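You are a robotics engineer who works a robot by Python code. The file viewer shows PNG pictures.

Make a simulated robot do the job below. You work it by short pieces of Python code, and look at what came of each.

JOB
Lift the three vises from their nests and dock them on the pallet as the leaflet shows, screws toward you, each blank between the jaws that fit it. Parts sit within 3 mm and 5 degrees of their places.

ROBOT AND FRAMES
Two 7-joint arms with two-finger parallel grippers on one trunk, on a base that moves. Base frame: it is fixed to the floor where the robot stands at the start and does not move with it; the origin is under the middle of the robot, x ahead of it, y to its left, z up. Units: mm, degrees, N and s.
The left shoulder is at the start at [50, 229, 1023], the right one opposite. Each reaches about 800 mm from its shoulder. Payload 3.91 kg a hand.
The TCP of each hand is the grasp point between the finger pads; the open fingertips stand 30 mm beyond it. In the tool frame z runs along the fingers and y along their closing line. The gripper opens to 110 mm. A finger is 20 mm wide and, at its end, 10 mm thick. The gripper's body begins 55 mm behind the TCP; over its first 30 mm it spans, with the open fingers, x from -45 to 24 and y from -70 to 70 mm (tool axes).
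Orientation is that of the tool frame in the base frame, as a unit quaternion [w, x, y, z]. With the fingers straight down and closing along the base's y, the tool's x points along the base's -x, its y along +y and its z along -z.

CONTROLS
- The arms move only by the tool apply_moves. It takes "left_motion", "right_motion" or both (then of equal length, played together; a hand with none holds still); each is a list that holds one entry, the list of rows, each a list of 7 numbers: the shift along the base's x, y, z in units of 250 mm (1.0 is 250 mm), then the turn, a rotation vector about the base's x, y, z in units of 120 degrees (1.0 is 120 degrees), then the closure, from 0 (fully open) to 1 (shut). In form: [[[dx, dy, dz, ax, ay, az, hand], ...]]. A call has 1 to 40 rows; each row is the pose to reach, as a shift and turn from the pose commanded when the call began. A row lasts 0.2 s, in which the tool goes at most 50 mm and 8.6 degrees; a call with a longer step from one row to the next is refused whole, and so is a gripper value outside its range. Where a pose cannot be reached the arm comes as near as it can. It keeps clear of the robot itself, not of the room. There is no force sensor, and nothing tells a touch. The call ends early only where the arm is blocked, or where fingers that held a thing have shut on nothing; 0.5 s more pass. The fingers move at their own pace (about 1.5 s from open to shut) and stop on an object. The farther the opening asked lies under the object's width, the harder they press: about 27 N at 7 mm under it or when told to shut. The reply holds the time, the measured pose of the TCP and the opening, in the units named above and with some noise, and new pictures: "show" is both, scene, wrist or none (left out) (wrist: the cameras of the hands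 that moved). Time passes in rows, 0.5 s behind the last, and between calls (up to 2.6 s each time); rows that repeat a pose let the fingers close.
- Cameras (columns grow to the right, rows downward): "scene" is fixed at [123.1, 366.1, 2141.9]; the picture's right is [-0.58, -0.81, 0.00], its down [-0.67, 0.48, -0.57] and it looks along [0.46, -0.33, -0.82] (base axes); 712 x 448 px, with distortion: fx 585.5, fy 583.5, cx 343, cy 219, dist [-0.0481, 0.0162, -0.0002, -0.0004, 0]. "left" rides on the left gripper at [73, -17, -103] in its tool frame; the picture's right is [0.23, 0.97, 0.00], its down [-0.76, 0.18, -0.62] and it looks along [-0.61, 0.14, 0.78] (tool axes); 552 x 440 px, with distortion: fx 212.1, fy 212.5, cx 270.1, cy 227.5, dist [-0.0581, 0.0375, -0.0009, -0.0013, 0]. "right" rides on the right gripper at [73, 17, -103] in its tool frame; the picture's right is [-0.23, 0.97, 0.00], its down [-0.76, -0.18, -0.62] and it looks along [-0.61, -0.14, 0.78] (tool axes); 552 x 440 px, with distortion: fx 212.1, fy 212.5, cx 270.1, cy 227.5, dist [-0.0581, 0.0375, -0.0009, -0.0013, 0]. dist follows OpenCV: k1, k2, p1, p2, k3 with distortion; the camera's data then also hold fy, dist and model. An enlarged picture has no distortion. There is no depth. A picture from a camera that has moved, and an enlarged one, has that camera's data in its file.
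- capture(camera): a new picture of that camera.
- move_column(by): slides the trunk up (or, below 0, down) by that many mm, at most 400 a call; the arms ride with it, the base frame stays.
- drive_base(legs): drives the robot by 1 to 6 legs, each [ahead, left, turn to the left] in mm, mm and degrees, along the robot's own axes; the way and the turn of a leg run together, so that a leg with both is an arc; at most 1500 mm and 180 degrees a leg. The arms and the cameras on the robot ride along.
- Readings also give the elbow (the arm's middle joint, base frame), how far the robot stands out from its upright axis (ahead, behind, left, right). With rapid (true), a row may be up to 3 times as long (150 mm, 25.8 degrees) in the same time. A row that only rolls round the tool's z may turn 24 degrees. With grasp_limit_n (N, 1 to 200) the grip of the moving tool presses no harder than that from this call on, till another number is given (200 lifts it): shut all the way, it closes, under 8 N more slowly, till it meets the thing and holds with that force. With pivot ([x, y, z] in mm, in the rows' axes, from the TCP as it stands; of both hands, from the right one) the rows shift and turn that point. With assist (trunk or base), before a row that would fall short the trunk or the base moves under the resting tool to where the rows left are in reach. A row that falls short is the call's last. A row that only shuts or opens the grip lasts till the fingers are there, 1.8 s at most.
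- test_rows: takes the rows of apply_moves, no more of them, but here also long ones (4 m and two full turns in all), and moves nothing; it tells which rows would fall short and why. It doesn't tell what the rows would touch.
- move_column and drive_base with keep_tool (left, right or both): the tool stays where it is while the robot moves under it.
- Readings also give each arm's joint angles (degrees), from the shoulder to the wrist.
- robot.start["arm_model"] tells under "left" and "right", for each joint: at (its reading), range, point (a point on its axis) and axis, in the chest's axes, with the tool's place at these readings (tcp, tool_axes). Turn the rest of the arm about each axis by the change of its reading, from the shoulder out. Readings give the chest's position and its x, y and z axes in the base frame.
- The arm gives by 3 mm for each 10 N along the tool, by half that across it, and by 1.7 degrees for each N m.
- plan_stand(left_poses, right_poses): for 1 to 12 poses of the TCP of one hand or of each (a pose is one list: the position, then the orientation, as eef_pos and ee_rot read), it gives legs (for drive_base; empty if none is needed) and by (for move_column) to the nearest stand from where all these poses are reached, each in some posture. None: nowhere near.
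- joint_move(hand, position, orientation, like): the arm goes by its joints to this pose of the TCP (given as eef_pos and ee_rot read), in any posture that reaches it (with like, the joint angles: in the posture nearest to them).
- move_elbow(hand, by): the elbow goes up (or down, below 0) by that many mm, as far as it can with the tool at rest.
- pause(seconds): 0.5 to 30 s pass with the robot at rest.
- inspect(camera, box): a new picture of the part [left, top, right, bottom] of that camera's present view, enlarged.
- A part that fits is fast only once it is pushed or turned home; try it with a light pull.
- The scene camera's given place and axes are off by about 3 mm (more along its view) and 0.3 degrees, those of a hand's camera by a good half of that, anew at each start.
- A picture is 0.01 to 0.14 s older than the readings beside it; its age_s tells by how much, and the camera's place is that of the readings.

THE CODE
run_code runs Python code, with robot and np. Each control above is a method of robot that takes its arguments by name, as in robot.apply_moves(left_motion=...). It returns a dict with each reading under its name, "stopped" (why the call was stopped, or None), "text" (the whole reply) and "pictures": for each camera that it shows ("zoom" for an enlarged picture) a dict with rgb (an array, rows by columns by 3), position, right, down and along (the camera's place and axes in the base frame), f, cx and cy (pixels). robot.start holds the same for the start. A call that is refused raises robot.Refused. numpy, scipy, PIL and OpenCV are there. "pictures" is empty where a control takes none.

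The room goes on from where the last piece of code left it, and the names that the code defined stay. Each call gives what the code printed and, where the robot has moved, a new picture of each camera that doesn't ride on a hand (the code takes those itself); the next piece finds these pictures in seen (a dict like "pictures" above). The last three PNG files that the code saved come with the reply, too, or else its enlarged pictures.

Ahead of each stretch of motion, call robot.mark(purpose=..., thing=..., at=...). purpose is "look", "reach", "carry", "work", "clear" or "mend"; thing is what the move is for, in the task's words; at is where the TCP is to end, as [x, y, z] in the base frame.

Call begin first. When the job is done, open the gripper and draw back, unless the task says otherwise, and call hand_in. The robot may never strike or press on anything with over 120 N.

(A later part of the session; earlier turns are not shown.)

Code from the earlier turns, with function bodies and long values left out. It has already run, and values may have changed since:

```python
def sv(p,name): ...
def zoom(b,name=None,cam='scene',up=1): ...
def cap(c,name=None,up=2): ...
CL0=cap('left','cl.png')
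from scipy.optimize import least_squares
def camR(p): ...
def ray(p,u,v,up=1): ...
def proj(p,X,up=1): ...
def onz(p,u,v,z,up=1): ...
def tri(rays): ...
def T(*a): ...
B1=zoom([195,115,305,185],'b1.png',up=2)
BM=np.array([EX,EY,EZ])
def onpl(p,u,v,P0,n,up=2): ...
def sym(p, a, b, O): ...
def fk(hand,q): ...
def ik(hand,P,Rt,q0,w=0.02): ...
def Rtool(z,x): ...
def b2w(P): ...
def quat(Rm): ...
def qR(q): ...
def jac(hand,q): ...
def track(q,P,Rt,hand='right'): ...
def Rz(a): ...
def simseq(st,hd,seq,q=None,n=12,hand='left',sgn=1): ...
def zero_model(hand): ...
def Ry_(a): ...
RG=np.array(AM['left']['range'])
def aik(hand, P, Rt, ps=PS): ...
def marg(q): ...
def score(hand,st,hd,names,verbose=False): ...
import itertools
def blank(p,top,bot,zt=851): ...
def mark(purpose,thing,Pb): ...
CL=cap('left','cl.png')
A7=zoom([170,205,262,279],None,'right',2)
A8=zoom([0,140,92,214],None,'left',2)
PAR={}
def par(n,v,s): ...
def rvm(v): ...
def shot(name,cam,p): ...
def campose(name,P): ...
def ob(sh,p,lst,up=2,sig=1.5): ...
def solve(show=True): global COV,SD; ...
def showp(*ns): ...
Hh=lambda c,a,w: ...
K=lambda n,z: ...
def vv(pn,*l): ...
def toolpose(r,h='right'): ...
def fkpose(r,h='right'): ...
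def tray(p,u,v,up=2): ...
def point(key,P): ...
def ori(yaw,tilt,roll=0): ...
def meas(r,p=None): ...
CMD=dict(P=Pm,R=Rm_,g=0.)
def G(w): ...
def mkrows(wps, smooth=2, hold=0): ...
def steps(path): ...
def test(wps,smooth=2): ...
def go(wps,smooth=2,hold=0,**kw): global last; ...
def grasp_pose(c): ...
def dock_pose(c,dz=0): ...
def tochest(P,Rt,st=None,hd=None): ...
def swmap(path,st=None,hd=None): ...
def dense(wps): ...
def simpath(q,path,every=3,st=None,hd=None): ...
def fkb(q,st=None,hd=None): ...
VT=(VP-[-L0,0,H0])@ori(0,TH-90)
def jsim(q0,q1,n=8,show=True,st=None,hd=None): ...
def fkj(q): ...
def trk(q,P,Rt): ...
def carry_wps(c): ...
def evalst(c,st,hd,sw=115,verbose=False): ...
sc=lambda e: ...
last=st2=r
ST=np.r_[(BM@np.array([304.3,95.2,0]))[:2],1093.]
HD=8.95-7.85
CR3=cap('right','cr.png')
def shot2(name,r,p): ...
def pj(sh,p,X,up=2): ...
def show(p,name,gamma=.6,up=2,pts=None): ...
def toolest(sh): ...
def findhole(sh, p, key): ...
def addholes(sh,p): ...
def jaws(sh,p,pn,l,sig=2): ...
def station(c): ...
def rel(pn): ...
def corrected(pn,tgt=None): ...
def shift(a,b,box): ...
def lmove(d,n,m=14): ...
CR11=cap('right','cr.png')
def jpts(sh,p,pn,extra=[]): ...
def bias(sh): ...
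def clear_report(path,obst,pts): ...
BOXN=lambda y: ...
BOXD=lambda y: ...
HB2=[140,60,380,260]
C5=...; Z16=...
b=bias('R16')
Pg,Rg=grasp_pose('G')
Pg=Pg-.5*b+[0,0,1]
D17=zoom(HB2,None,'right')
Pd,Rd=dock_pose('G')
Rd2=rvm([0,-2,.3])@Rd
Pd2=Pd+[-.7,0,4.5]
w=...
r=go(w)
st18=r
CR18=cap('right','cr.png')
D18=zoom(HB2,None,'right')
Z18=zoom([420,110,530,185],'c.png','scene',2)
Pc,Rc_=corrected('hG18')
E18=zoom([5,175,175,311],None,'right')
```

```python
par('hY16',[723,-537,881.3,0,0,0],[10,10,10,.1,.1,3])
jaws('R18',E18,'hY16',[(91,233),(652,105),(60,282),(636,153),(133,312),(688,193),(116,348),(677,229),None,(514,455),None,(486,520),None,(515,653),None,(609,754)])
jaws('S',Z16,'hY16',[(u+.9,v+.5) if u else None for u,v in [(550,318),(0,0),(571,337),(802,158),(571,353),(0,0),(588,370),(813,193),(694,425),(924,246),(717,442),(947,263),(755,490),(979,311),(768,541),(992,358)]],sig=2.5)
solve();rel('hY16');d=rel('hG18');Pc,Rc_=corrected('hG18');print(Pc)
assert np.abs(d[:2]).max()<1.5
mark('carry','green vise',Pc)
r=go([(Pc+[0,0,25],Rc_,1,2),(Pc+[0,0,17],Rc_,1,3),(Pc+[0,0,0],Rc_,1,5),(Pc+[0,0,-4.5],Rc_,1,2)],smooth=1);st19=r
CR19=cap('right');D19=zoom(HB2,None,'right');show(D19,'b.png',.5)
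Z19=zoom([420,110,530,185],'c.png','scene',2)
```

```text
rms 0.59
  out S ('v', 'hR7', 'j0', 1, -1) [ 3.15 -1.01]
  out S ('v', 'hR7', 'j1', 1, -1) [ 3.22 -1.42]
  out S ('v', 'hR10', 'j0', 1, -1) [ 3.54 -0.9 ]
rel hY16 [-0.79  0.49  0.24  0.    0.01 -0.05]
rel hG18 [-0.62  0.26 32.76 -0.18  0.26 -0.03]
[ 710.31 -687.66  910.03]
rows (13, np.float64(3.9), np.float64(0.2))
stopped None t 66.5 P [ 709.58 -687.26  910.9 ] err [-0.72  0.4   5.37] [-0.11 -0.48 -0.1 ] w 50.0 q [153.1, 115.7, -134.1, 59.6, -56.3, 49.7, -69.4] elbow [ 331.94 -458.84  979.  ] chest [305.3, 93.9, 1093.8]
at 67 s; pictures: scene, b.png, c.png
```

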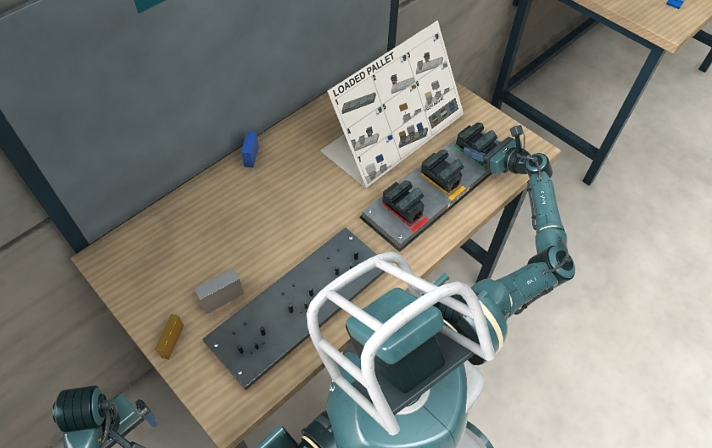

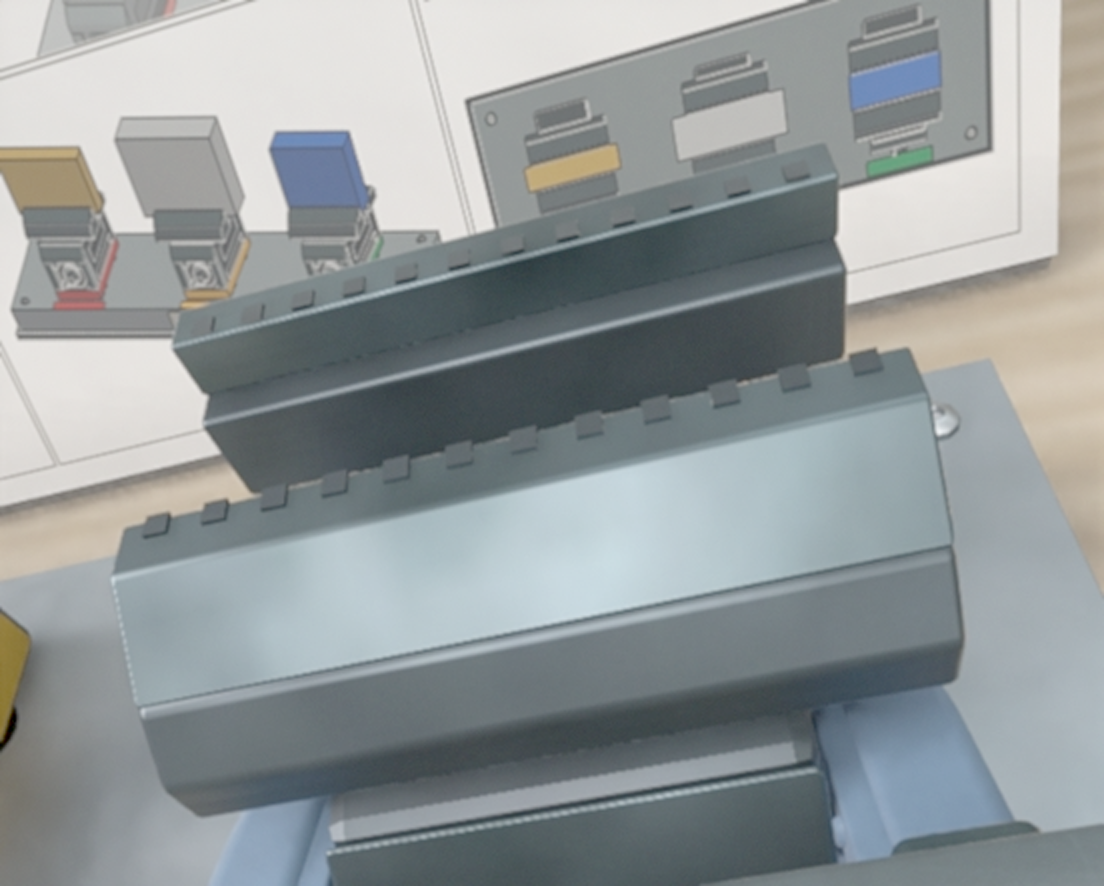

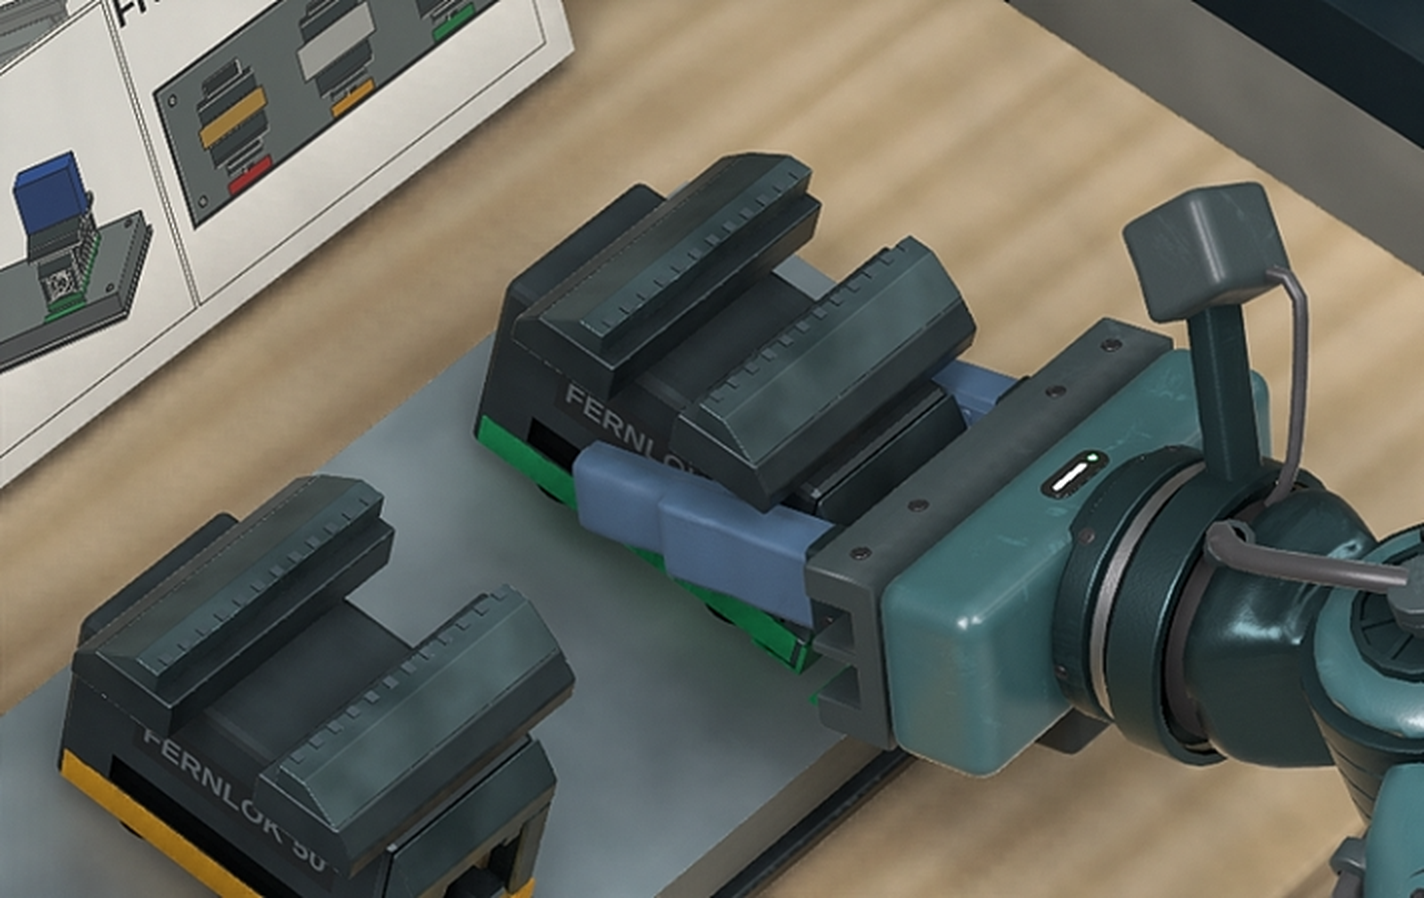

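```python
shot2('R19',st19,CR19);par('hG19',[723,-687,882,0,0,0],10)
jaws('R19',D19,'hG19',[(181,314),(825,142),(172,349),(838,175),(208,397),(836,236),(203,427),(846,267),(126,527),(909,348),(111,578),(929,396),(138,706),(953,544),(197,817),(957,680)])
ob('R19',D19,[(('pf','Y','cf',-1),989,358)])
jaws('S',Z19,'hG19',[(579,317),None,(600,335),(812,171),(600,351),None,(615,367),(822,204),(694,399),(912,235),(717,417),(933,251),(754,462),(964,297),(766,512),(975,343)],sig=2.5)
solve();d=rel('hG19')
assert abs(d[2])<1
mark('work','green vise',Pc)
r=go([(Pc+[0,0,5],Rc_,1,3)],smooth=0);Z20=zoom([420,110,530,185],None,'scene');s=shift(Z19,Z20,(270,90,460,230));print('pulled',s)
if abs(s[1])<1.2:
    mark('clear','green vise',Pc+[-12,0,90])
    r=go([(Pc+[0,0,.5],Rc_,1,1),(None,None,G(98),1)],smooth=0);st21=r
    Z21=zoom([420,110,530,185],'c.png','scene',2);print(shift(Z19,Z21,(270,90,460,230)))
showp(*['pl_'+k+n for k in('br','gr') for n in 'abcd'],'z_br','z_gr','z_tab','g')
show(A7,'a.png',.7);show(A8,'b.png',.7)
```

```text
rms 0.59
  out S ('v', 'hR7', 'j0', 1, -1) [ 3.11 -1.03]
  out S ('v', 'hR7', 'j1', 1, -1) [ 3.18 -1.42]
  out S ('v', 'hR10', 'j0', 1, -1) [ 3.51 -0.92]
rel hG19 [ 0.37 -0.21 -0.35 -0.09  0.15 -0.09]
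rows (3, np.float64(3.2), np.float64(0.0))
stopped None t 67.4 P [ 708.64 -687.53  913.2 ] err [-1.67  0.13 -1.83] [-0.15  0.41 -0.17] w 50.0 q [151.2, 115.2, -132.9, 60.7, -57.0, 49.4, -67.7] elbow [ 330.19 -461.32  984.1 ] chest [305.6, 93.2, 1092.3]
pulled [ 0.12 -2.42  0.97]
pl_bra [811.52 297.25] +- [0.55 0.5 ]
pl_brb [859.15 221.83] +- [0.56 0.47]
pl_brc [875.52 232.01] +- [0.62 0.51]
pl_brd [827.6 307.5] +- [0.59 0.53]
pl_gra [846.76 164.33] +- [0.56 0.43]
pl_grb [828.98  63.73] +- [0.59 0.47]
pl_grc [861.31  57.96] +- [0.64 0.48]
pl_grd [879.12 158.55] +- [0.68 0.47]
z_br [903.81] +- [0.58]
z_gr [926.71] +- [0.85]
z_tab [849.79] +- [0.64]
g [10.9  17.93 14.34] +- [0.05 0.06 0.07]
at 67 s; pictures: scene, a.png, b.png
```

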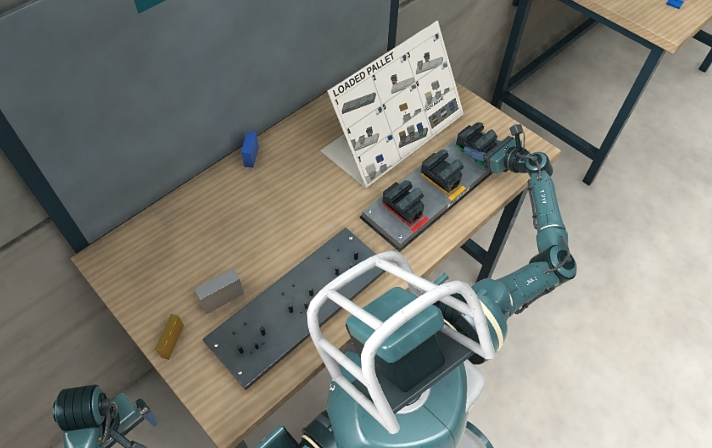

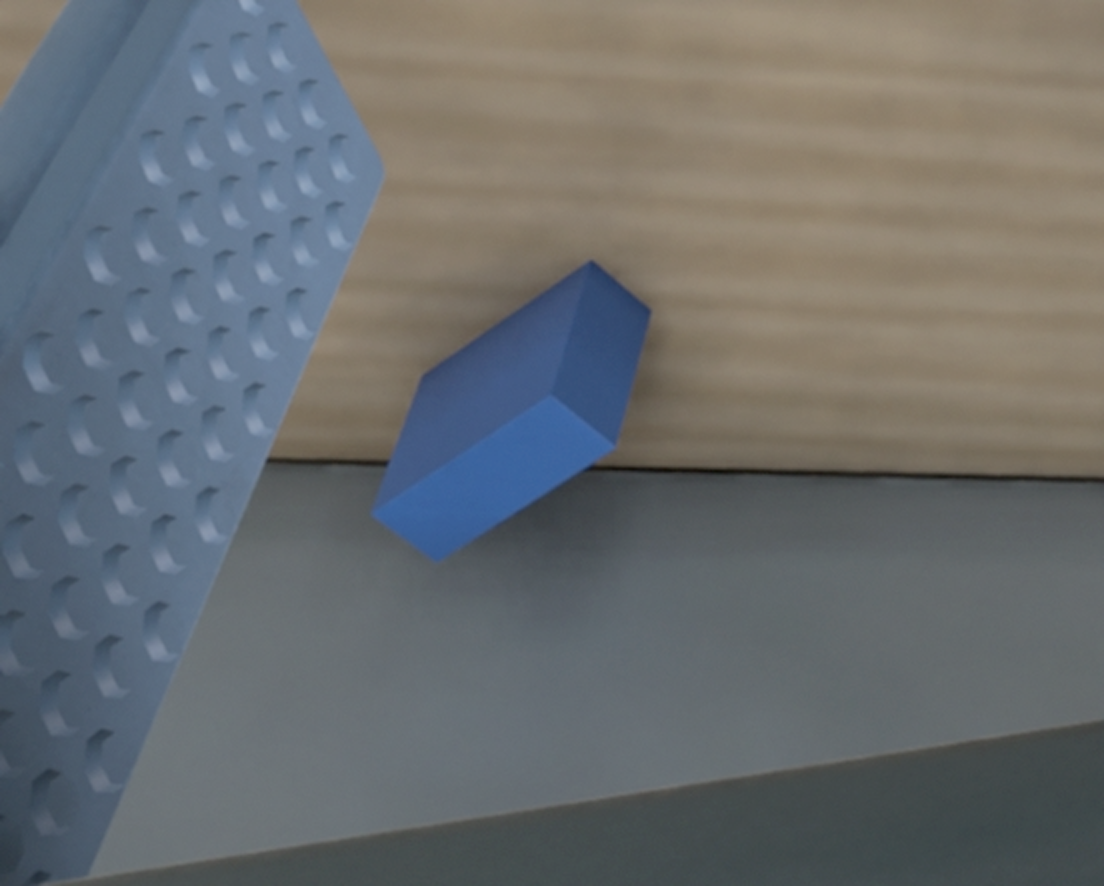

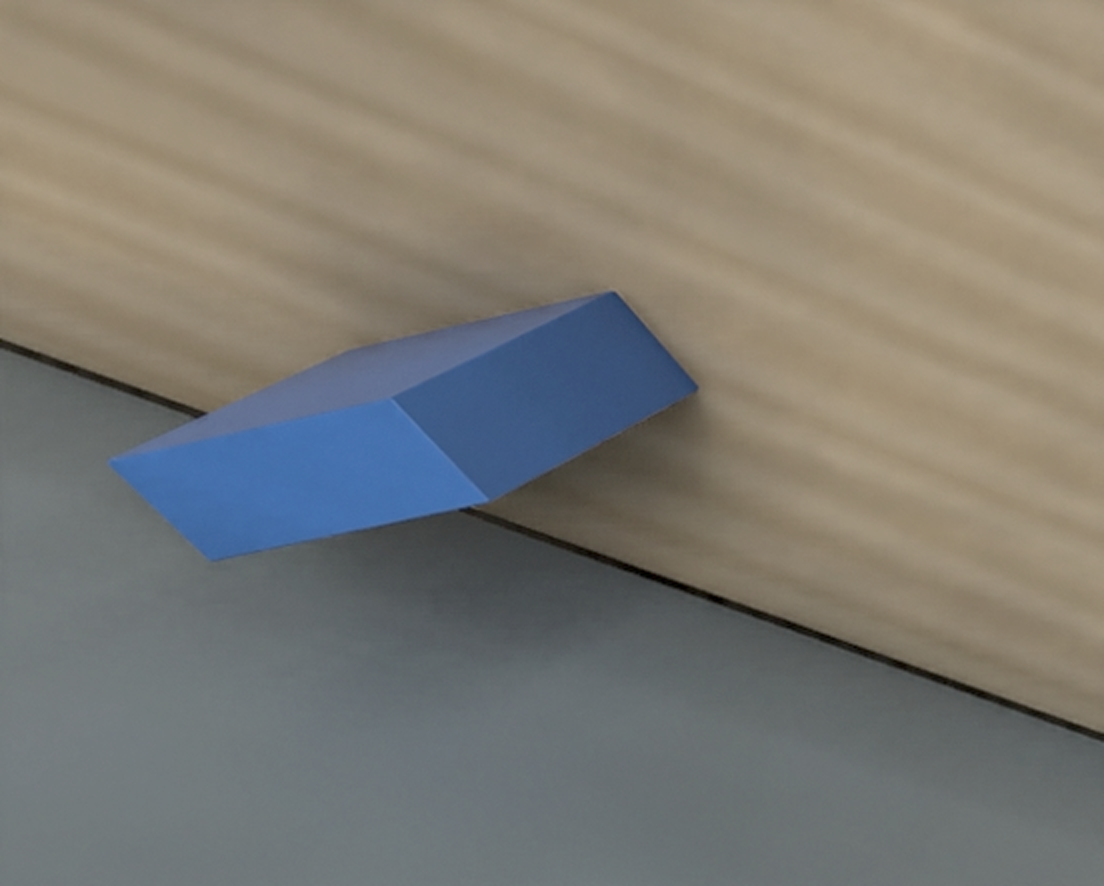

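```python
mark('work','green vise',Pc)
r=go([(Pc+[0,0,-8],Rc_,1,4)],smooth=0);Za=zoom([420,110,530,185],None,'scene');print('pressed',shift(Z19,Za,(270,90,460,230)))
r=go([(Pc+[0,0,5],Rc_,1,4)],smooth=0);Zb=zoom([420,110,530,185],'a.png','scene',2);print('pulled',shift(Z19,Zb,(270,90,460,230)))
Db=zoom(HB2,None,'right');show(Db,'b.png',.5)
```

```text
rows (4, np.float64(3.2), np.float64(0.0))
stopped None t 68.5 P [ 708.29 -686.37  911.3 ] err [-2.02  1.29  9.27] [-0.18 -0.99 -0.27] w 50.0 q [153.3, 115.7, -134.5, 59.3, -55.6, 49.5, -69.9] elbow [ 332.91 -462.81  978.9 ] chest [304.6, 95.1, 1092.9]
pressed [0.99 0.9  1.  ]
rows (4, np.float64(3.2), np.float64(0.0))
stopped None t 69.7 P [ 709.2  -686.39  911.7 ] err [-1.11  1.26 -3.33] [-0.01  0.15 -0.2 ] w 50.0 q [151.2, 115.1, -133.3, 60.4, -56.3, 49.3, -68.1] elbow [ 329.26 -463.62  982.5 ] chest [306.1, 93.3, 1093.6]
pulled [-0.15 -1.96  0.97]
at 70 s; pictures: scene, a.png, b.png
```

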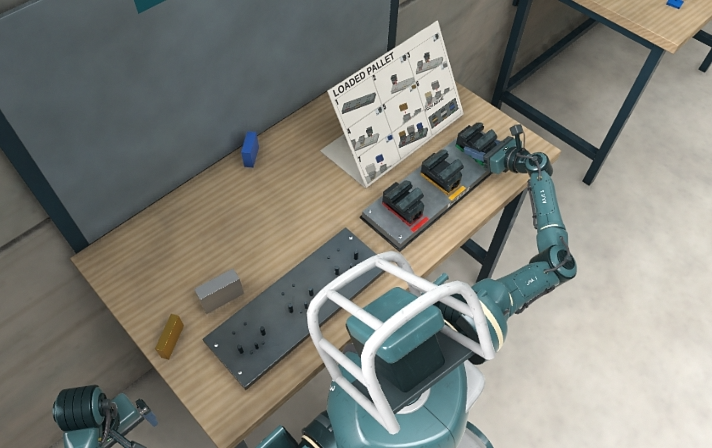

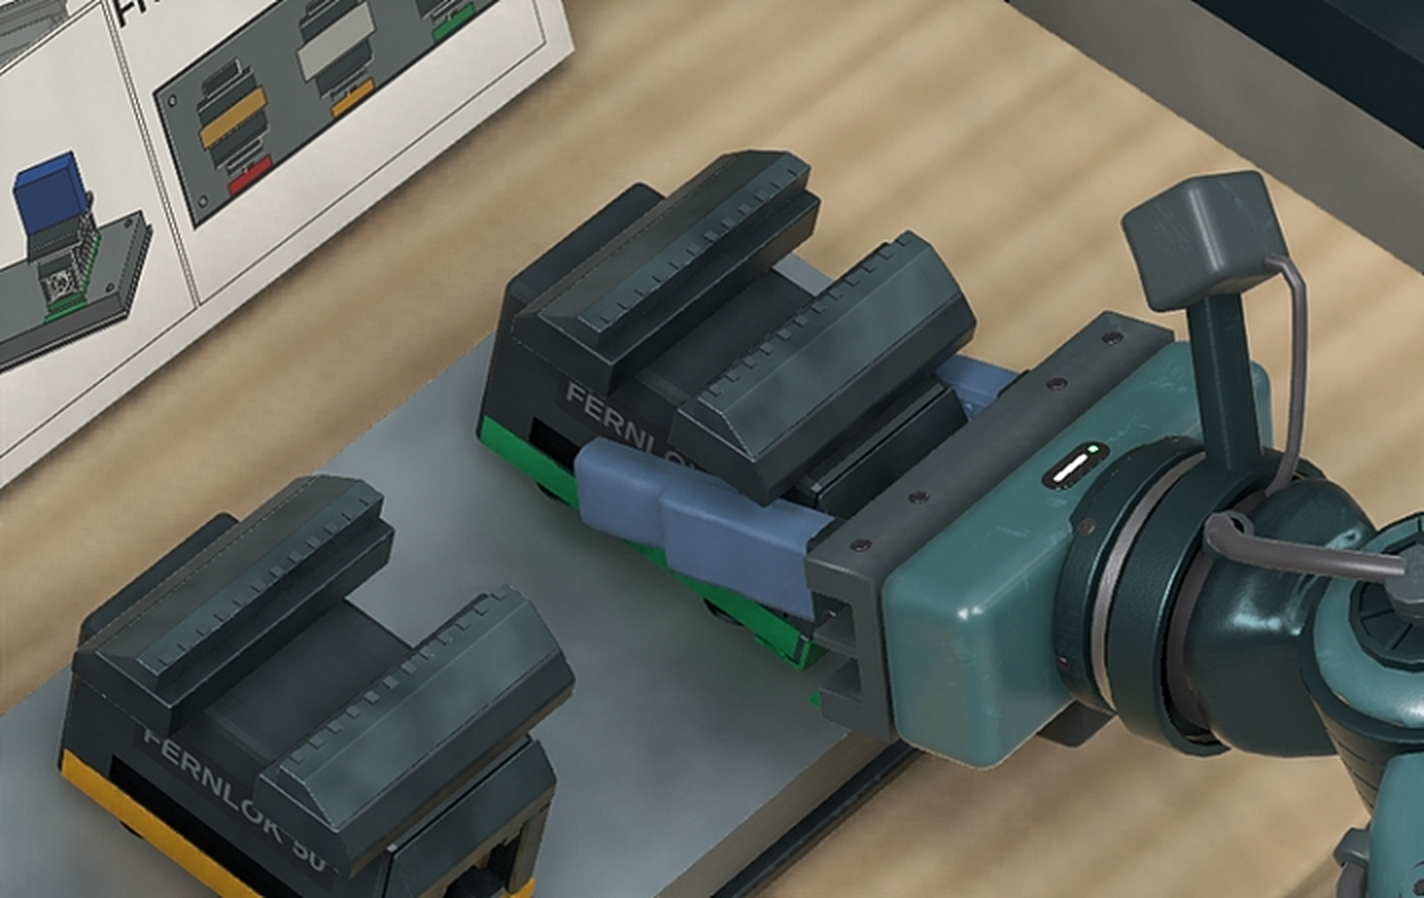

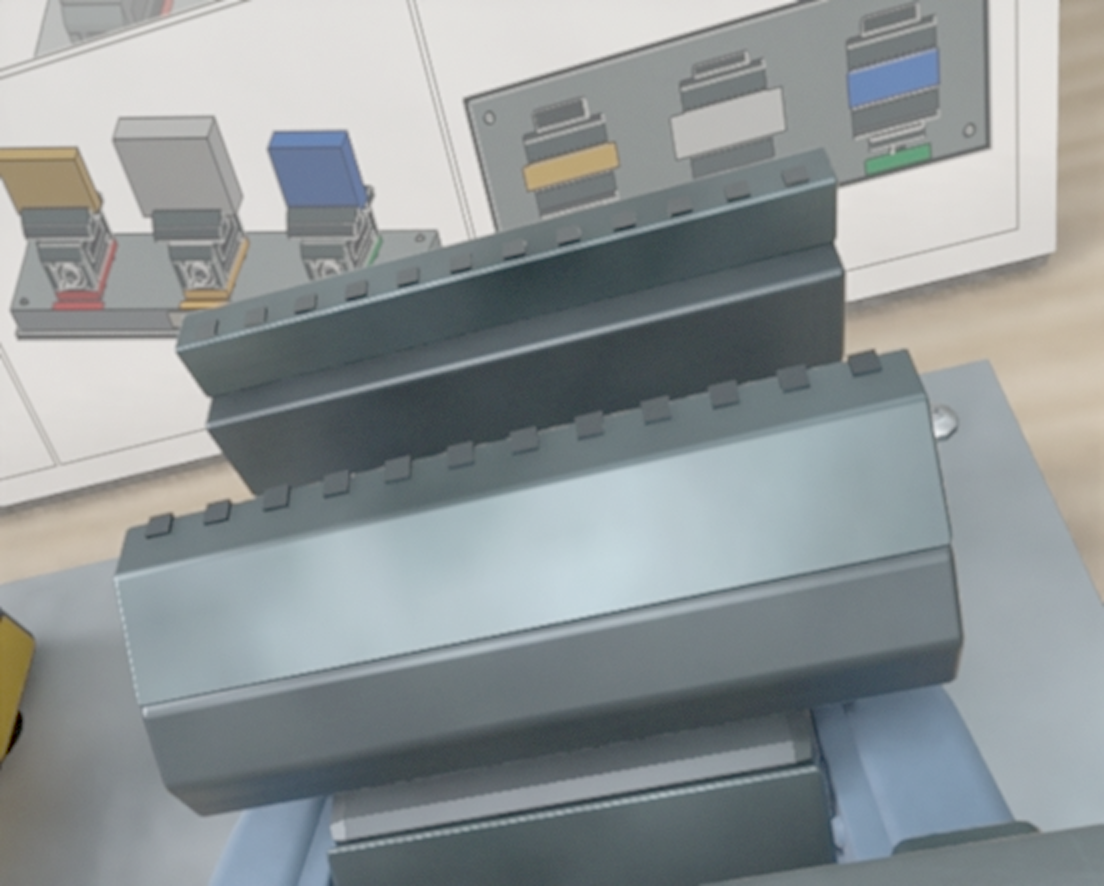

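```python
mark('work','green vise',Pc)
r=go([(Pc+[0,0,-1],Rc_,1,2)],smooth=0)
mark('clear','green vise',Pc+[-12,0,90])
r=go([(None,None,G(98),1)],smooth=0);st21=r
Z21=zoom([420,110,530,185],'c.png','scene',2);print(shift(Z19,Z21,(270,90,460,230)))
CR21=cap('right');D21=zoom(HB2,None,'right');show(D21,'b.png',.5)
for n in 'abcd': par('pl_bl'+n,[1164,-224],100)
par('z_bl',[915],20)
ob('S',B1,[(K('bla','bl'),718,487),(K('blb','bl'),794,222),(K('blc','bl'),678,211),(K('bld','bl'),599,477),(K('bla','tab'),755,677),(K('blb','tab'),829,415),(K('bld','tab'),639,666)])
ob('R1',A7,[(K('bla','bl'),552,394),(K('blb','bl'),371,514),(K('blc','bl'),436,564),(K('bld','bl'),615,446),(K('bla','tab'),592,259),(K('blb','tab'),421,378),(K('bld','tab'),652,311)])
ob('L1',A8,[(K('bla','bl'),391,396),(K('blb','bl'),108,461),(K('blc','bl'),212,562),(K('bld','bl'),489,501),(K('bla','tab'),613,290),(K('bld','tab'),699,389)])
solve();showp(*['pl_bl'+n for n in 'abcd'],'z_bl')
def bray(sh,p,u,v,up=2):
    o,Rc=campose(sh,PAR);d=camR(p)@ray(p,u,v,up)[1];return o,Rc@d
def bz(sh,p,u,v,z,up=2): o,d=bray(sh,p,u,v,up);return o+d*(z-o[2])/d[2]
print('edge',bz('S',B1,1000,143,850),bz('S',B1,1000,133,850),bz('R1',A7,900,472,850),bz('R1',A7,900,476,850),bz('L1',A8,900,660,850),bz('L1',A8,900,670,850))
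Zp=zoom([0,150,150,290],'a.png','scene',2)
```

```text
rows (2, np.float64(3.0), np.float64(0.0))
stopped None t 70.3 P [ 709.49 -687.24  912.5 ] err [-0.82  0.42  3.47] [-0.14 -0.41 -0.27] w 50.0 q [152.0, 115.4, -133.8, 60.0, -55.7, 49.2, -69.2] elbow [ 329.52 -458.81  981.  ] chest [304.2, 94.6, 1093.9]
rows (1, np.float64(0.0), np.float64(0.0))
stopped None t 72.6 P [ 710.34 -687.66  908.3 ] err [ 0.03 -0.   -0.73] [-0.   -0.17 -0.04] w 98.4 q [153.2, 115.0, -135.7, 58.6, -54.8, 49.5, -70.1] elbow [ 334.34 -463.41  980.  ] chest [303.8, 94.8, 1093.2]
[0.02 0.07 0.98]
rms 0.59
  out S ('v', 'hR7', 'j0', 1, -1) [ 3.12 -1.04]
  out S ('v', 'hR7', 'j1', 1, -1) [ 3.19 -1.45]
  out S ('v', 'hR10', 'j0', 1, -1) [ 3.51 -0.95]
pl_bla [1131.77 -203.85] +- [0.7  0.49]
pl_blb [1182.49 -264.82] +- [0.76 0.55]
pl_blc [1203.27 -248.06] +- [0.82 0.58]
pl_bld [1152.27 -186.97] +- [0.72 0.5 ]
z_bl [913.84] +- [0.62]
edge [1221.75 -348.13  850.  ] [1224.28 -350.19  850.  ] [1219.94 -110.84  850.  ] [1221.79 -110.91  850.  ] [1219.75 -143.96  850.  ] [1223.4  -144.05  850.  ]
at 73 s; pictures: scene, c.png, b.png, a.png
```

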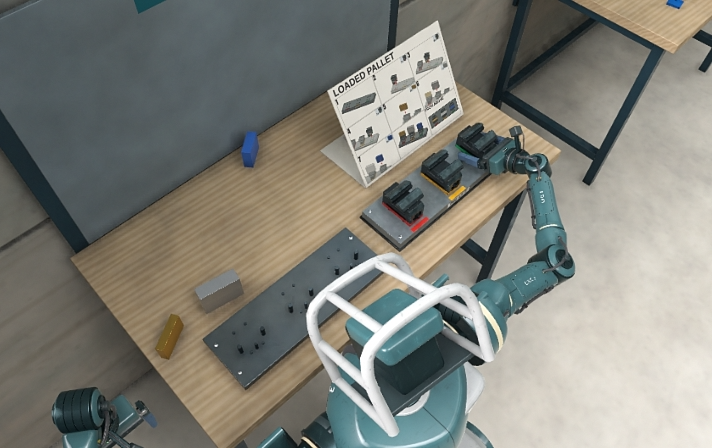

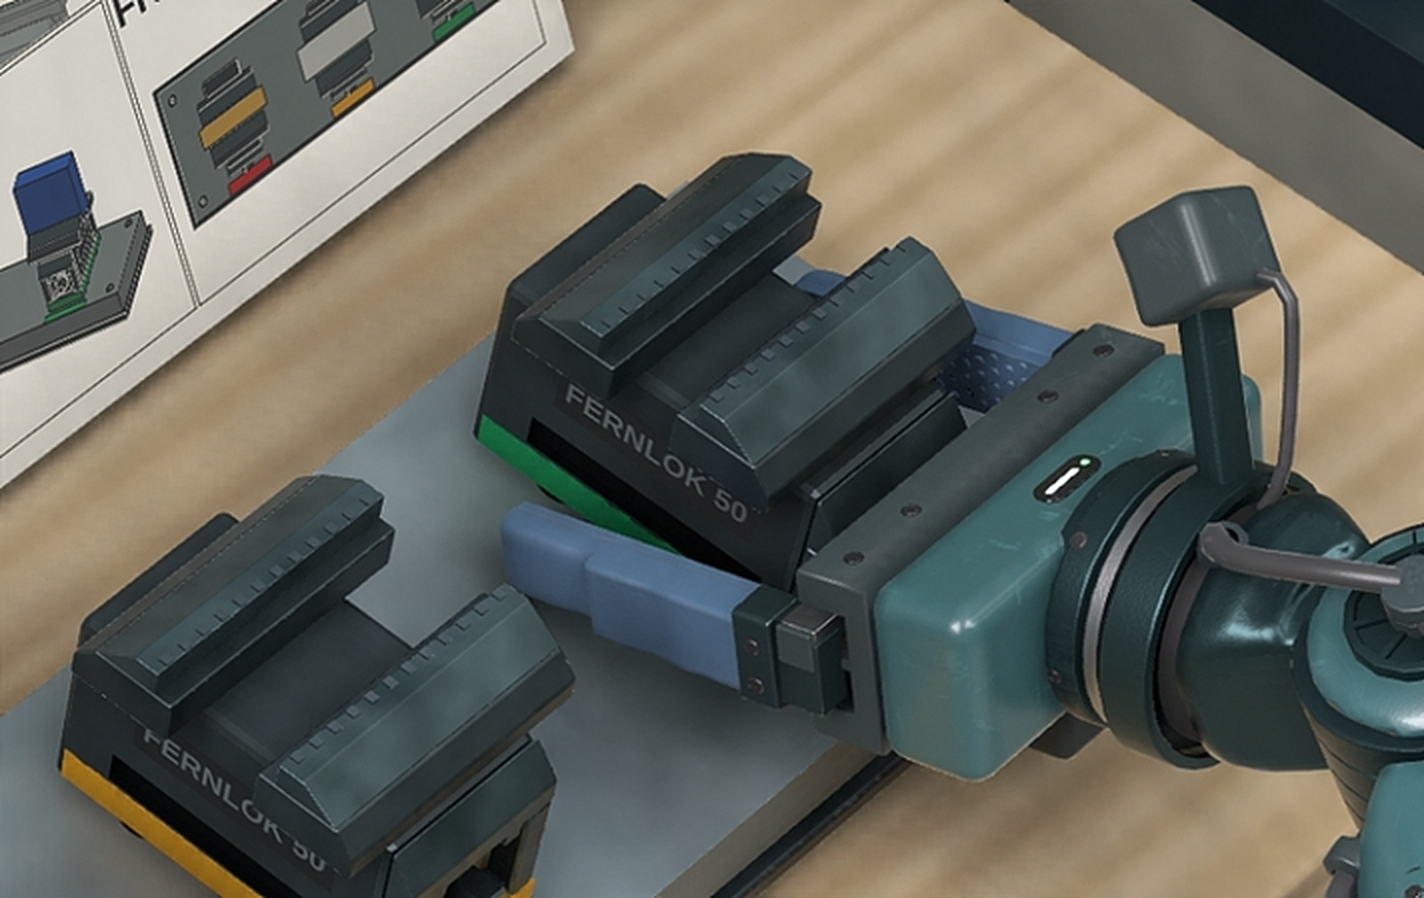

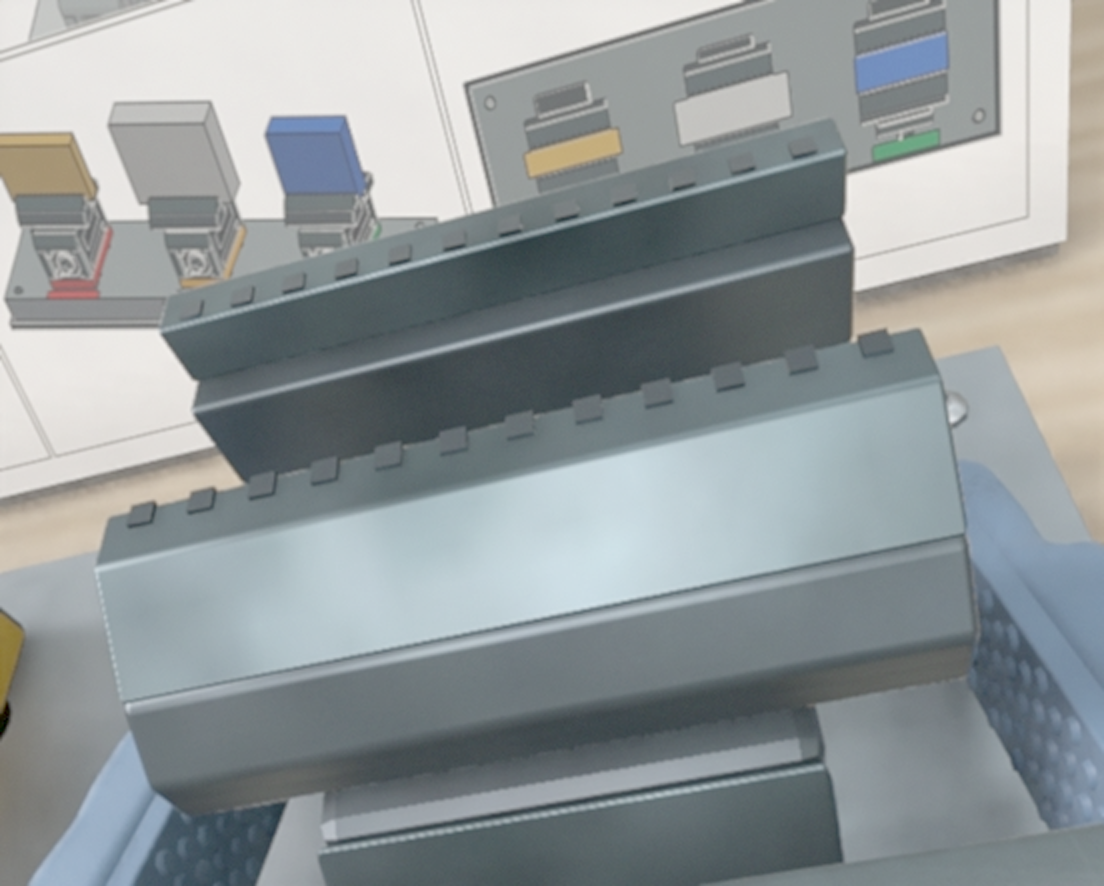

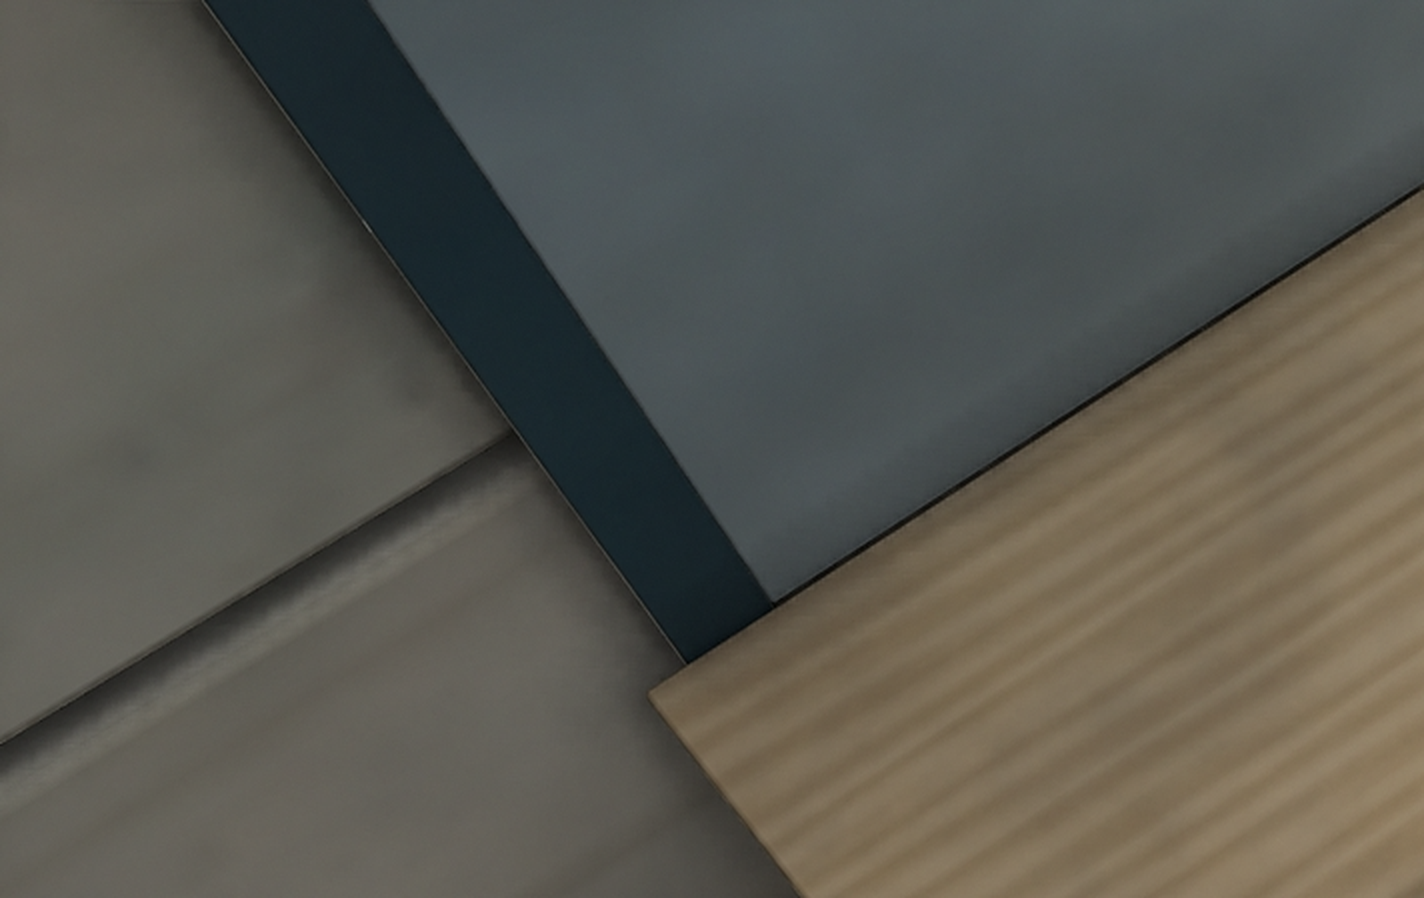

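```python
obs=[('R3',CR3,(385,515)),('R3',CR3,(557,495)),('R3',CR3,(480,474)),('R3',CR3,(420,486)),('R3',CR3,(535,475)),('R11',CR11,(552,490)),('R11',CR11,(670,440)),('R11',CR11,(600,455)),('R11',CR11,(565,515))]
def f(x): return [np.linalg.norm(bz(s,p,*uv,x[2])[:2]-x[:2])-x[3] for s,p,uv in obs]
s=least_squares(f,[315,55,750,150]);print('waist',s.x,s.fun,ST)
BL={}
for c,k in (('R','br'),('Y','gr'),('G','bl')):
    C=np.array([PAR['pl_'+k+n] for n in 'abcd']);e=(C[1]-C[0]+C[2]-C[3])/2;t=(C[3]-C[0]+C[2]-C[1])/2
    BL[c]=dict(c=np.r_[C.mean(0),PAR['z_tab']],ang=np.degrees(np.arctan2(e[1],e[0])),L=np.linalg.norm(e),T=np.linalg.norm(t),H=float(PAR['z_'+k][0]-PAR['z_tab'][0]));print(c,BL[c])
# grip of each blank: camera side (0 or 180), tilt, offset along blank, depth under top
GB={'R':(180,0,0,6),'Y':(180,0,0,14),'G':(0,-30,-12,12)}
def bgrip(c,base,ang):
    fl,tl,off,dp=GB[c];return np.array(base)+Rz(ang)@np.array([off,0,BL[c]['H']-dp]),ori(ang+fl,tl)
def bwps(c):
    Pg,Rg=bgrip(c,BL[c]['c'],BL[c]['ang']);Pd,Rd=bgrip(c,station(c)+[0,0,68],-90)
    if c=='R': mid=[(Pg+[0,-10,100],Rg,0,3),([840,-150,1020],Rd,0,10),([770,-330,1020],Rd,0,5)]
    if c=='Y': mid=[(Pg+[0,-10,60],Rg,0,3),([840,-200,1040],Rd,0,10),([810,-420,1045],Rd,0,5),([760,-520,1045],Rd,0,3)]
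    if c=='G': mid=[(Pg+[-20,10,50],Rg,0,3),([880,-220,1020],ori(-75,-30),0,10),([810,-400,1050],Rd,0,5),([810,-640,1045],Rd,0,6)]
    return [(Pg,Rg,0,1)]+mid+[(Pd+[0,0,20],Rd,0,4),(Pd,Rd,0,2),(Pd+[0,0,50],Rd,0,2)]
def evalb(c,st,hd,sw=110,verbose=False):
    st=np.array(st,float);wp=bwps(c)
    q=aik('right',*tochest(*wp[0][:2],st,hd),np.radians([sw]))[0]
    if q is None: return None
    q=q[0];m=99
    for P,Rt,_ in [wp[0][:3]]+dense(wp):
        q,e=trk(q,*tochest(P,Rt,st,hd))
        m=min(m,np.minimum(q-RG[:,0],RG[:,1]-q).min(),q[3]-25)
        if verbose: print(P.round(0),q.round(0),fkb(q,st,hd)[2][3].round(0))
        elif m<=0 or e>5: return None
    return round(float(m))
RES={}
for x,y,z,hd in itertools.product((350,375,400),(-60,-20,20,60),(1093,1140,1190,1240),(10,20,30,40)):
    RES[(x,y,z,hd)]=[evalb(c,(x,y,z),hd) or -9 for c in 'RYG']
for k in sorted(RES,key=lambda k:-min(RES[k]))[:12]: print(k,RES[k])
print();
for k in sorted(RES,key=lambda k:-min(RES[k][:2]))[:6]: print(k,RES[k])
print()
for k in sorted(RES,key=lambda k:-RES[k][2])[:6]: print(k,RES[k])
```

```text
waist [153.98  55.28 786.53 163.11] [ 2.94 -8.84 -1.74 -9.68 13.89 -0.11  0.79  1.86  0.89] [ 314.45   52.75 1093.  ]
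R {'c': array([843.31, 264.65, 850.03]), 'ang': np.float64(-57.65431237118842), 'L': np.float64(89.27061056350266), 'T': np.float64(19.18392901848242), 'H': 53.91729085074576}
Y {'c': array([853.88, 111.22, 850.03]), 'ang': np.float64(-100.04192757784868), 'L': np.float64(102.09018749715631), 'T': np.float64(32.84998056724484), 'H': 76.8339655763574}
G {'c': array([1167.45, -225.93,  850.03]), 'ang': np.float64(-50.1916434311032), 'L': np.float64(79.44537395038813), 'T': np.float64(26.631864210836003), 'H': 63.812390097437174}
(400, 60, 1240, 20) [6, 7, 5]
(400, 20, 1240, 20) [4, 5, 4]
(375, -20, 1240, 30) [1, 2, 5]
(350, -60, 1093, 10) [-9, -9, -9]
(350, -60, 1093, 20) [-9, -9, -9]
(350, -60, 1093, 30) [-9, -9, -9]
(350, -60, 1093, 40) [-9, -9, -9]
(350, -60, 1140, 10) [-9, -9, -9]
(350, -60, 1140, 20) [-9, -9, -9]
(350, -60, 1140, 30) [-9, -9, -9]
(350, -60, 1140, 40) [-9, -9, -9]
(350, -60, 1190, 10) [-9, 4, -9]

(350, 60, 1240, 20) [8, 9, -9]
(375, 60, 1240, 20) [7, 8, -9]
(350, 20, 1240, 20) [6, 8, -9]
(400, 60, 1240, 10) [6, 10, -9]
(400, 60, 1240, 20) [6, 7, 5]
(350, -20, 1240, 30) [5, 6, -9]

(375, 60, 1240, 30) [-9, 7, 11]
(375, 20, 1240, 30) [-9, 4, 8]
(400, 60, 1240, 30) [-9, 3, 8]
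(350, 60, 1240, 40) [-9, -9, 6]
(375, -20, 1240, 30) [1, 2, 5]
(400, 60, 1240, 20) [6, 7, 5]
at 73 s; pictures: none, as the robot has not moved
```

```python
RES={}
for x,y,z,hd in itertools.product((390,410,430,450),(40,70,100),(1220,1245,1270),(5,10,15,20,25)):
    RES[(x,y,z,hd)]=[evalb(c,(x,y,z),hd,105) or -9 for c in 'RYG']
for k in sorted(RES,key=lambda k:-min(RES[k]))[:12]: print(k,RES[k])
k=max(RES,key=lambda k:min(RES[k]))
for c in 'RG': evalb(c,k[:3],k[3],105,True);print()
```

```text
(430, 100, 1245, 15) [13, 13, 13]
(430, 70, 1245, 15) [12, 12, 12]
(450, 100, 1245, 10) [13, 12, 13]
(450, 70, 1245, 10) [11, 11, 12]
(450, 100, 1270, 15) [11, 14, 16]
(410, 40, 1245, 20) [10, 11, 10]
(410, 70, 1245, 20) [10, 12, 12]
(410, 100, 1245, 20) [10, 14, 11]
(430, 40, 1245, 15) [10, 11, 10]
(450, 70, 1270, 15) [10, 13, 13]
(450, 100, 1245, 15) [10, 12, 13]
(450, 70, 1245, 15) [9, 11, 11]
[843. 265. 898.] [  84.    0. -113.   75.  -90.   67.  -31.] [ 830.  -11. 1207.]
[843. 261. 931.] [  88.    2. -111.   79.  -88.   69.  -30.] [ 835.  -20. 1227.]
[843. 258. 965.] [  91.    4. -109.   82.  -86.   72.  -29.] [ 838.  -28. 1247.]
[843. 255. 998.] [  95.    5. -106.   85.  -83.   75.  -29.] [ 839.  -36. 1266.]
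[ 843.  214. 1000.] [  96.   12. -108.   93.  -85.   74.  -25.] [ 845.  -75. 1273.]
[ 843.  174. 1002.] [  98.   19. -109.  101.  -86.   73.  -21.] [ 846. -114. 1279.]
[ 842.  133. 1005.] [  99.   27. -110.  108.  -87.   72.  -19.] [ 842. -154. 1284.]
[ 842.   93. 1007.] [ 101.   34. -112.  114.  -88.   72.  -17.] [ 833. -194. 1287.]
[ 842.   52. 1009.] [ 102.   42. -113.  118.  -89.   73.  -17.] [ 818. -234. 1289.]
[ 841.   12. 1011.] [ 104.   50. -115.  122.  -90.   73.  -18.] [ 798. -273. 1288.]
[ 841.  -29. 1013.] [ 106.   58. -117.  125.  -91.   75.  -20.] [ 771. -310. 1284.]
[ 841.  -69. 1016.] [ 107.   67. -118.  127.  -92.   76.  -23.] [ 739. -343. 1277.]
[ 840. -110. 1018.] [ 109.   76. -119.  128.  -93.   79.  -27.] [ 703. -370. 1267.]
[ 840. -150. 1020.] [ 111.   84. -120.  127.  -93.   82.  -32.] [ 666. -391. 1254.]
[ 826. -186. 1020.] [ 112.   93. -119.  129.  -95.   85.  -39.] [ 623. -407. 1237.]
[ 812. -222. 1020.] [ 113.  101. -118.  129.  -97.   89.  -46.] [ 581. -415. 1219.]
[ 798. -258. 1020.] [ 113.  109. -116.  128.  -98.   92.  -55.] [ 542. -416. 1203.]
[ 784. -294. 1020.] [ 113.  116. -113.  126.  -99.   94.  -63.] [ 508. -413. 1191.]
[ 770. -330. 1020.] [ 112.  121. -110.  124. -100.   96.  -71.] [ 481. -407. 1183.]
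[ 758. -344. 1019.] [ 112.  125. -108.  123. -100.   96.  -75.] [ 465. -403. 1180.]
[ 747. -359. 1019.] [ 111.  127. -107.  123. -101.   97.  -79.] [ 450. -399. 1177.]
[ 735. -373. 1018.] [ 110.  130. -106.  122. -101.   97.  -82.] [ 437. -394. 1175.]
[ 723. -387. 1017.] [ 110.  132. -104.  121. -101.   97.  -86.] [ 424. -389. 1174.]
[ 723. -387. 1007.] [ 110.  133. -106.  120. -102.   95.  -86.] [ 423. -388. 1173.]
[ 723. -387.  997.] [ 110.  133. -108.  120. -103.   94.  -86.] [ 423. -387. 1172.]
[ 723. -387. 1022.] [ 110.  132. -103.  121. -101.   98.  -86.] [ 425. -389. 1175.]
[ 723. -387. 1047.] [110. 132. -99. 121. -98. 102. -85.] [ 428. -391. 1178.]

[1160. -217.  902.] [  75.   36. -101.   38. -114.   60.   81.] [ 825. -204. 1174.]
[1153. -213.  919.] [  77.   39. -102.   45. -115.   63.   84.] [ 821. -220. 1186.]
[1146. -210.  935.] [  80.   42. -102.   51. -116.   65.   86.] [ 818. -233. 1197.]
[1140. -207.  952.] [  82.   44. -102.   56. -117.   68.   88.] [ 814. -244. 1207.]
[1114. -208.  959.] [  83.   49. -103.   66. -118.   72.   95.] [ 803. -266. 1215.]
[1088. -209.  965.] [  85.   53. -103.   75. -120.   75.  100.] [ 792. -285. 1221.]
[1062. -211.  972.] [  86.   57. -103.   82. -120.   79.  106.] [ 780. -301. 1226.]
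[1036. -212.  979.] [  87.   60. -104.   89. -121.   83.  111.] [ 769. -315. 1230.]
[1010. -213.  986.] [  87.   64. -104.   96. -121.   86.  115.] [ 757. -328. 1233.]
[ 984. -215.  993.] [  88.   67. -103.  102. -121.   89.  119.] [ 745. -340. 1235.]
[ 958. -216. 1000.] [  89.   70. -103.  107. -120.   92.  124.] [ 732. -350. 1237.]
[ 932. -217. 1006.] [  89.   73. -103.  113. -120.   96.  128.] [ 720. -360. 1239.]
[ 906. -219. 1013.] [  90.   75. -103.  118. -119.   99.  132.] [ 708. -368. 1240.]
[ 880. -220. 1020.] [  90.   78. -103.  123. -118.  101.  136.] [ 695. -376. 1241.]
[ 866. -256. 1026.] [  91.   85. -102.  125. -118.  101.  133.] [ 660. -394. 1242.]
[ 852. -292. 1032.] [  92.   92. -102.  125. -119.  101.  129.] [ 625. -406. 1241.]
[ 838. -328. 1038.] [  92.   99. -101.  125. -120.  101.  124.] [ 591. -414. 1240.]
[ 824. -364. 1044.] [  93.  105. -100.  123. -120.  100.  120.] [ 560. -418. 1238.]
[ 810. -400. 1050.] [  93.  110.  -99.  121. -121.   99.  115.] [ 533. -419. 1237.]
[ 810. -440. 1049.] [  93.  112.  -98.  115. -122.   95.  108.] [ 519. -418. 1237.]
[ 810. -480. 1048.] [  93.  113.  -98.  108. -122.   91.  101.] [ 512. -418. 1237.]
[ 810. -520. 1048.] [  93.  114.  -98.  101. -122.   87.   94.] [ 510. -418. 1236.]
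[ 810. -560. 1047.] [  93.  113.  -98.   93. -122.   83.   88.] [ 514. -418. 1236.]
[ 810. -600. 1046.] [  94.  111.  -98.   83. -120.   79.   81.] [ 523. -418. 1236.]
[ 810. -640. 1045.] [  94.  109.  -99.   72. -119.   75.   74.] [ 538. -419. 1236.]
[ 788. -649. 1039.] [  94.  112. -100.   73. -118.   73.   73.] [ 522. -418. 1235.]
[ 767. -658. 1033.] [  94.  114. -100.   74. -118.   71.   71.] [ 506. -417. 1234.]
[ 745. -666. 1027.] [  94.  117. -101.   74. -118.   70.   69.] [ 492. -415. 1233.]
[ 724. -675. 1021.] [  94.  120. -102.   74. -117.   68.   67.] [ 478. -413. 1231.]
[ 724. -675. 1011.] [  95.  120. -104.   74. -117.   66.   68.] [ 479. -413. 1229.]
[ 724. -675. 1001.] [  95.  119. -106.   73. -117.   65.   69.] [ 481. -413. 1228.]
[ 724. -675. 1026.] [  94.  120. -101.   74. -117.   68.   67.] [ 477. -413. 1232.]
[ 724. -675. 1051.] [  93.  120.  -96.   75. -117.   72.   65.] [ 475. -412. 1237.]
at 73 s; pictures: none, as the robot has not moved
```

```python
print('cabinet',BM@T((CL0,883,224),(CL,790,213))[0])
NST=np.array([425,70,1245.]);NHD=15.
PgB,RgB=bgrip('R',BL['R']['c'],BL['R']['ang'])
pc,rc=tochest(PgB+[0,0,88],RgB,NST,NHD);ST2=np.r_[ST[:2],1245.]
Pint=Rz(HD)@pc+ST2;Rint=Rz(HD)@rc;print(Pint)
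mark('clear','green vise',CMD['P']+[0,0,152])
r=robot.move_column(by=152);last=st22=r;print(r['stopped'],meas(r)[0]-CMD['P'],r['chest position']);CMD['P']=CMD['P']+[0,0,152];ST=ST2
CR22=cap('right','cr.png')
w=[([745,-470,1055],ori(10,-30),G(85),6),([775,-180,1030],ori(55,-5),G(70),7),(Pint+[0,-40,8],Rz(-8)@Rint,G(58),7),(Pint,Rint,G(56),2)]
test(w);q=simpath(last['right_joint angles'],mkrows(w)[1],4)
```

```text
cabinet [ 439.6  1016.08    8.  ]
[767.27 141.21 985.95]
None [ -1.04   1.05 150.37] [303.8, 96.5, 1245.9]
(24, np.float64(41.8), np.float64(7.3)) every row is in reach
4 [ 728. -579. 1058.] [ 125.  110. -123.   87.  -76.   46.  -35.] 0.1 elz 1184
8 [ 749. -429. 1051.] [ 116.   95. -118.  104.  -91.   62.   -6.] 0.0 elz 1232
12 [ 766. -263. 1037.] [ 112.   69. -120.  111.  -88.   66.   -2.] 0.0 elz 1282
16 [ 773. -100. 1020.] [ 106.   39. -117.  105.  -82.   67.   -6.] 0.0 elz 1304
20 [768.  61. 999.] [  99.   11. -112.   88.  -80.   70.  -19.] 0.0 elz 1286
24 [767. 141. 986.] [  95.   -4. -110.   73.  -79.   72.  -33.] 0.1 elz 1264
at 75 s; pictures: scene, cr.png
```

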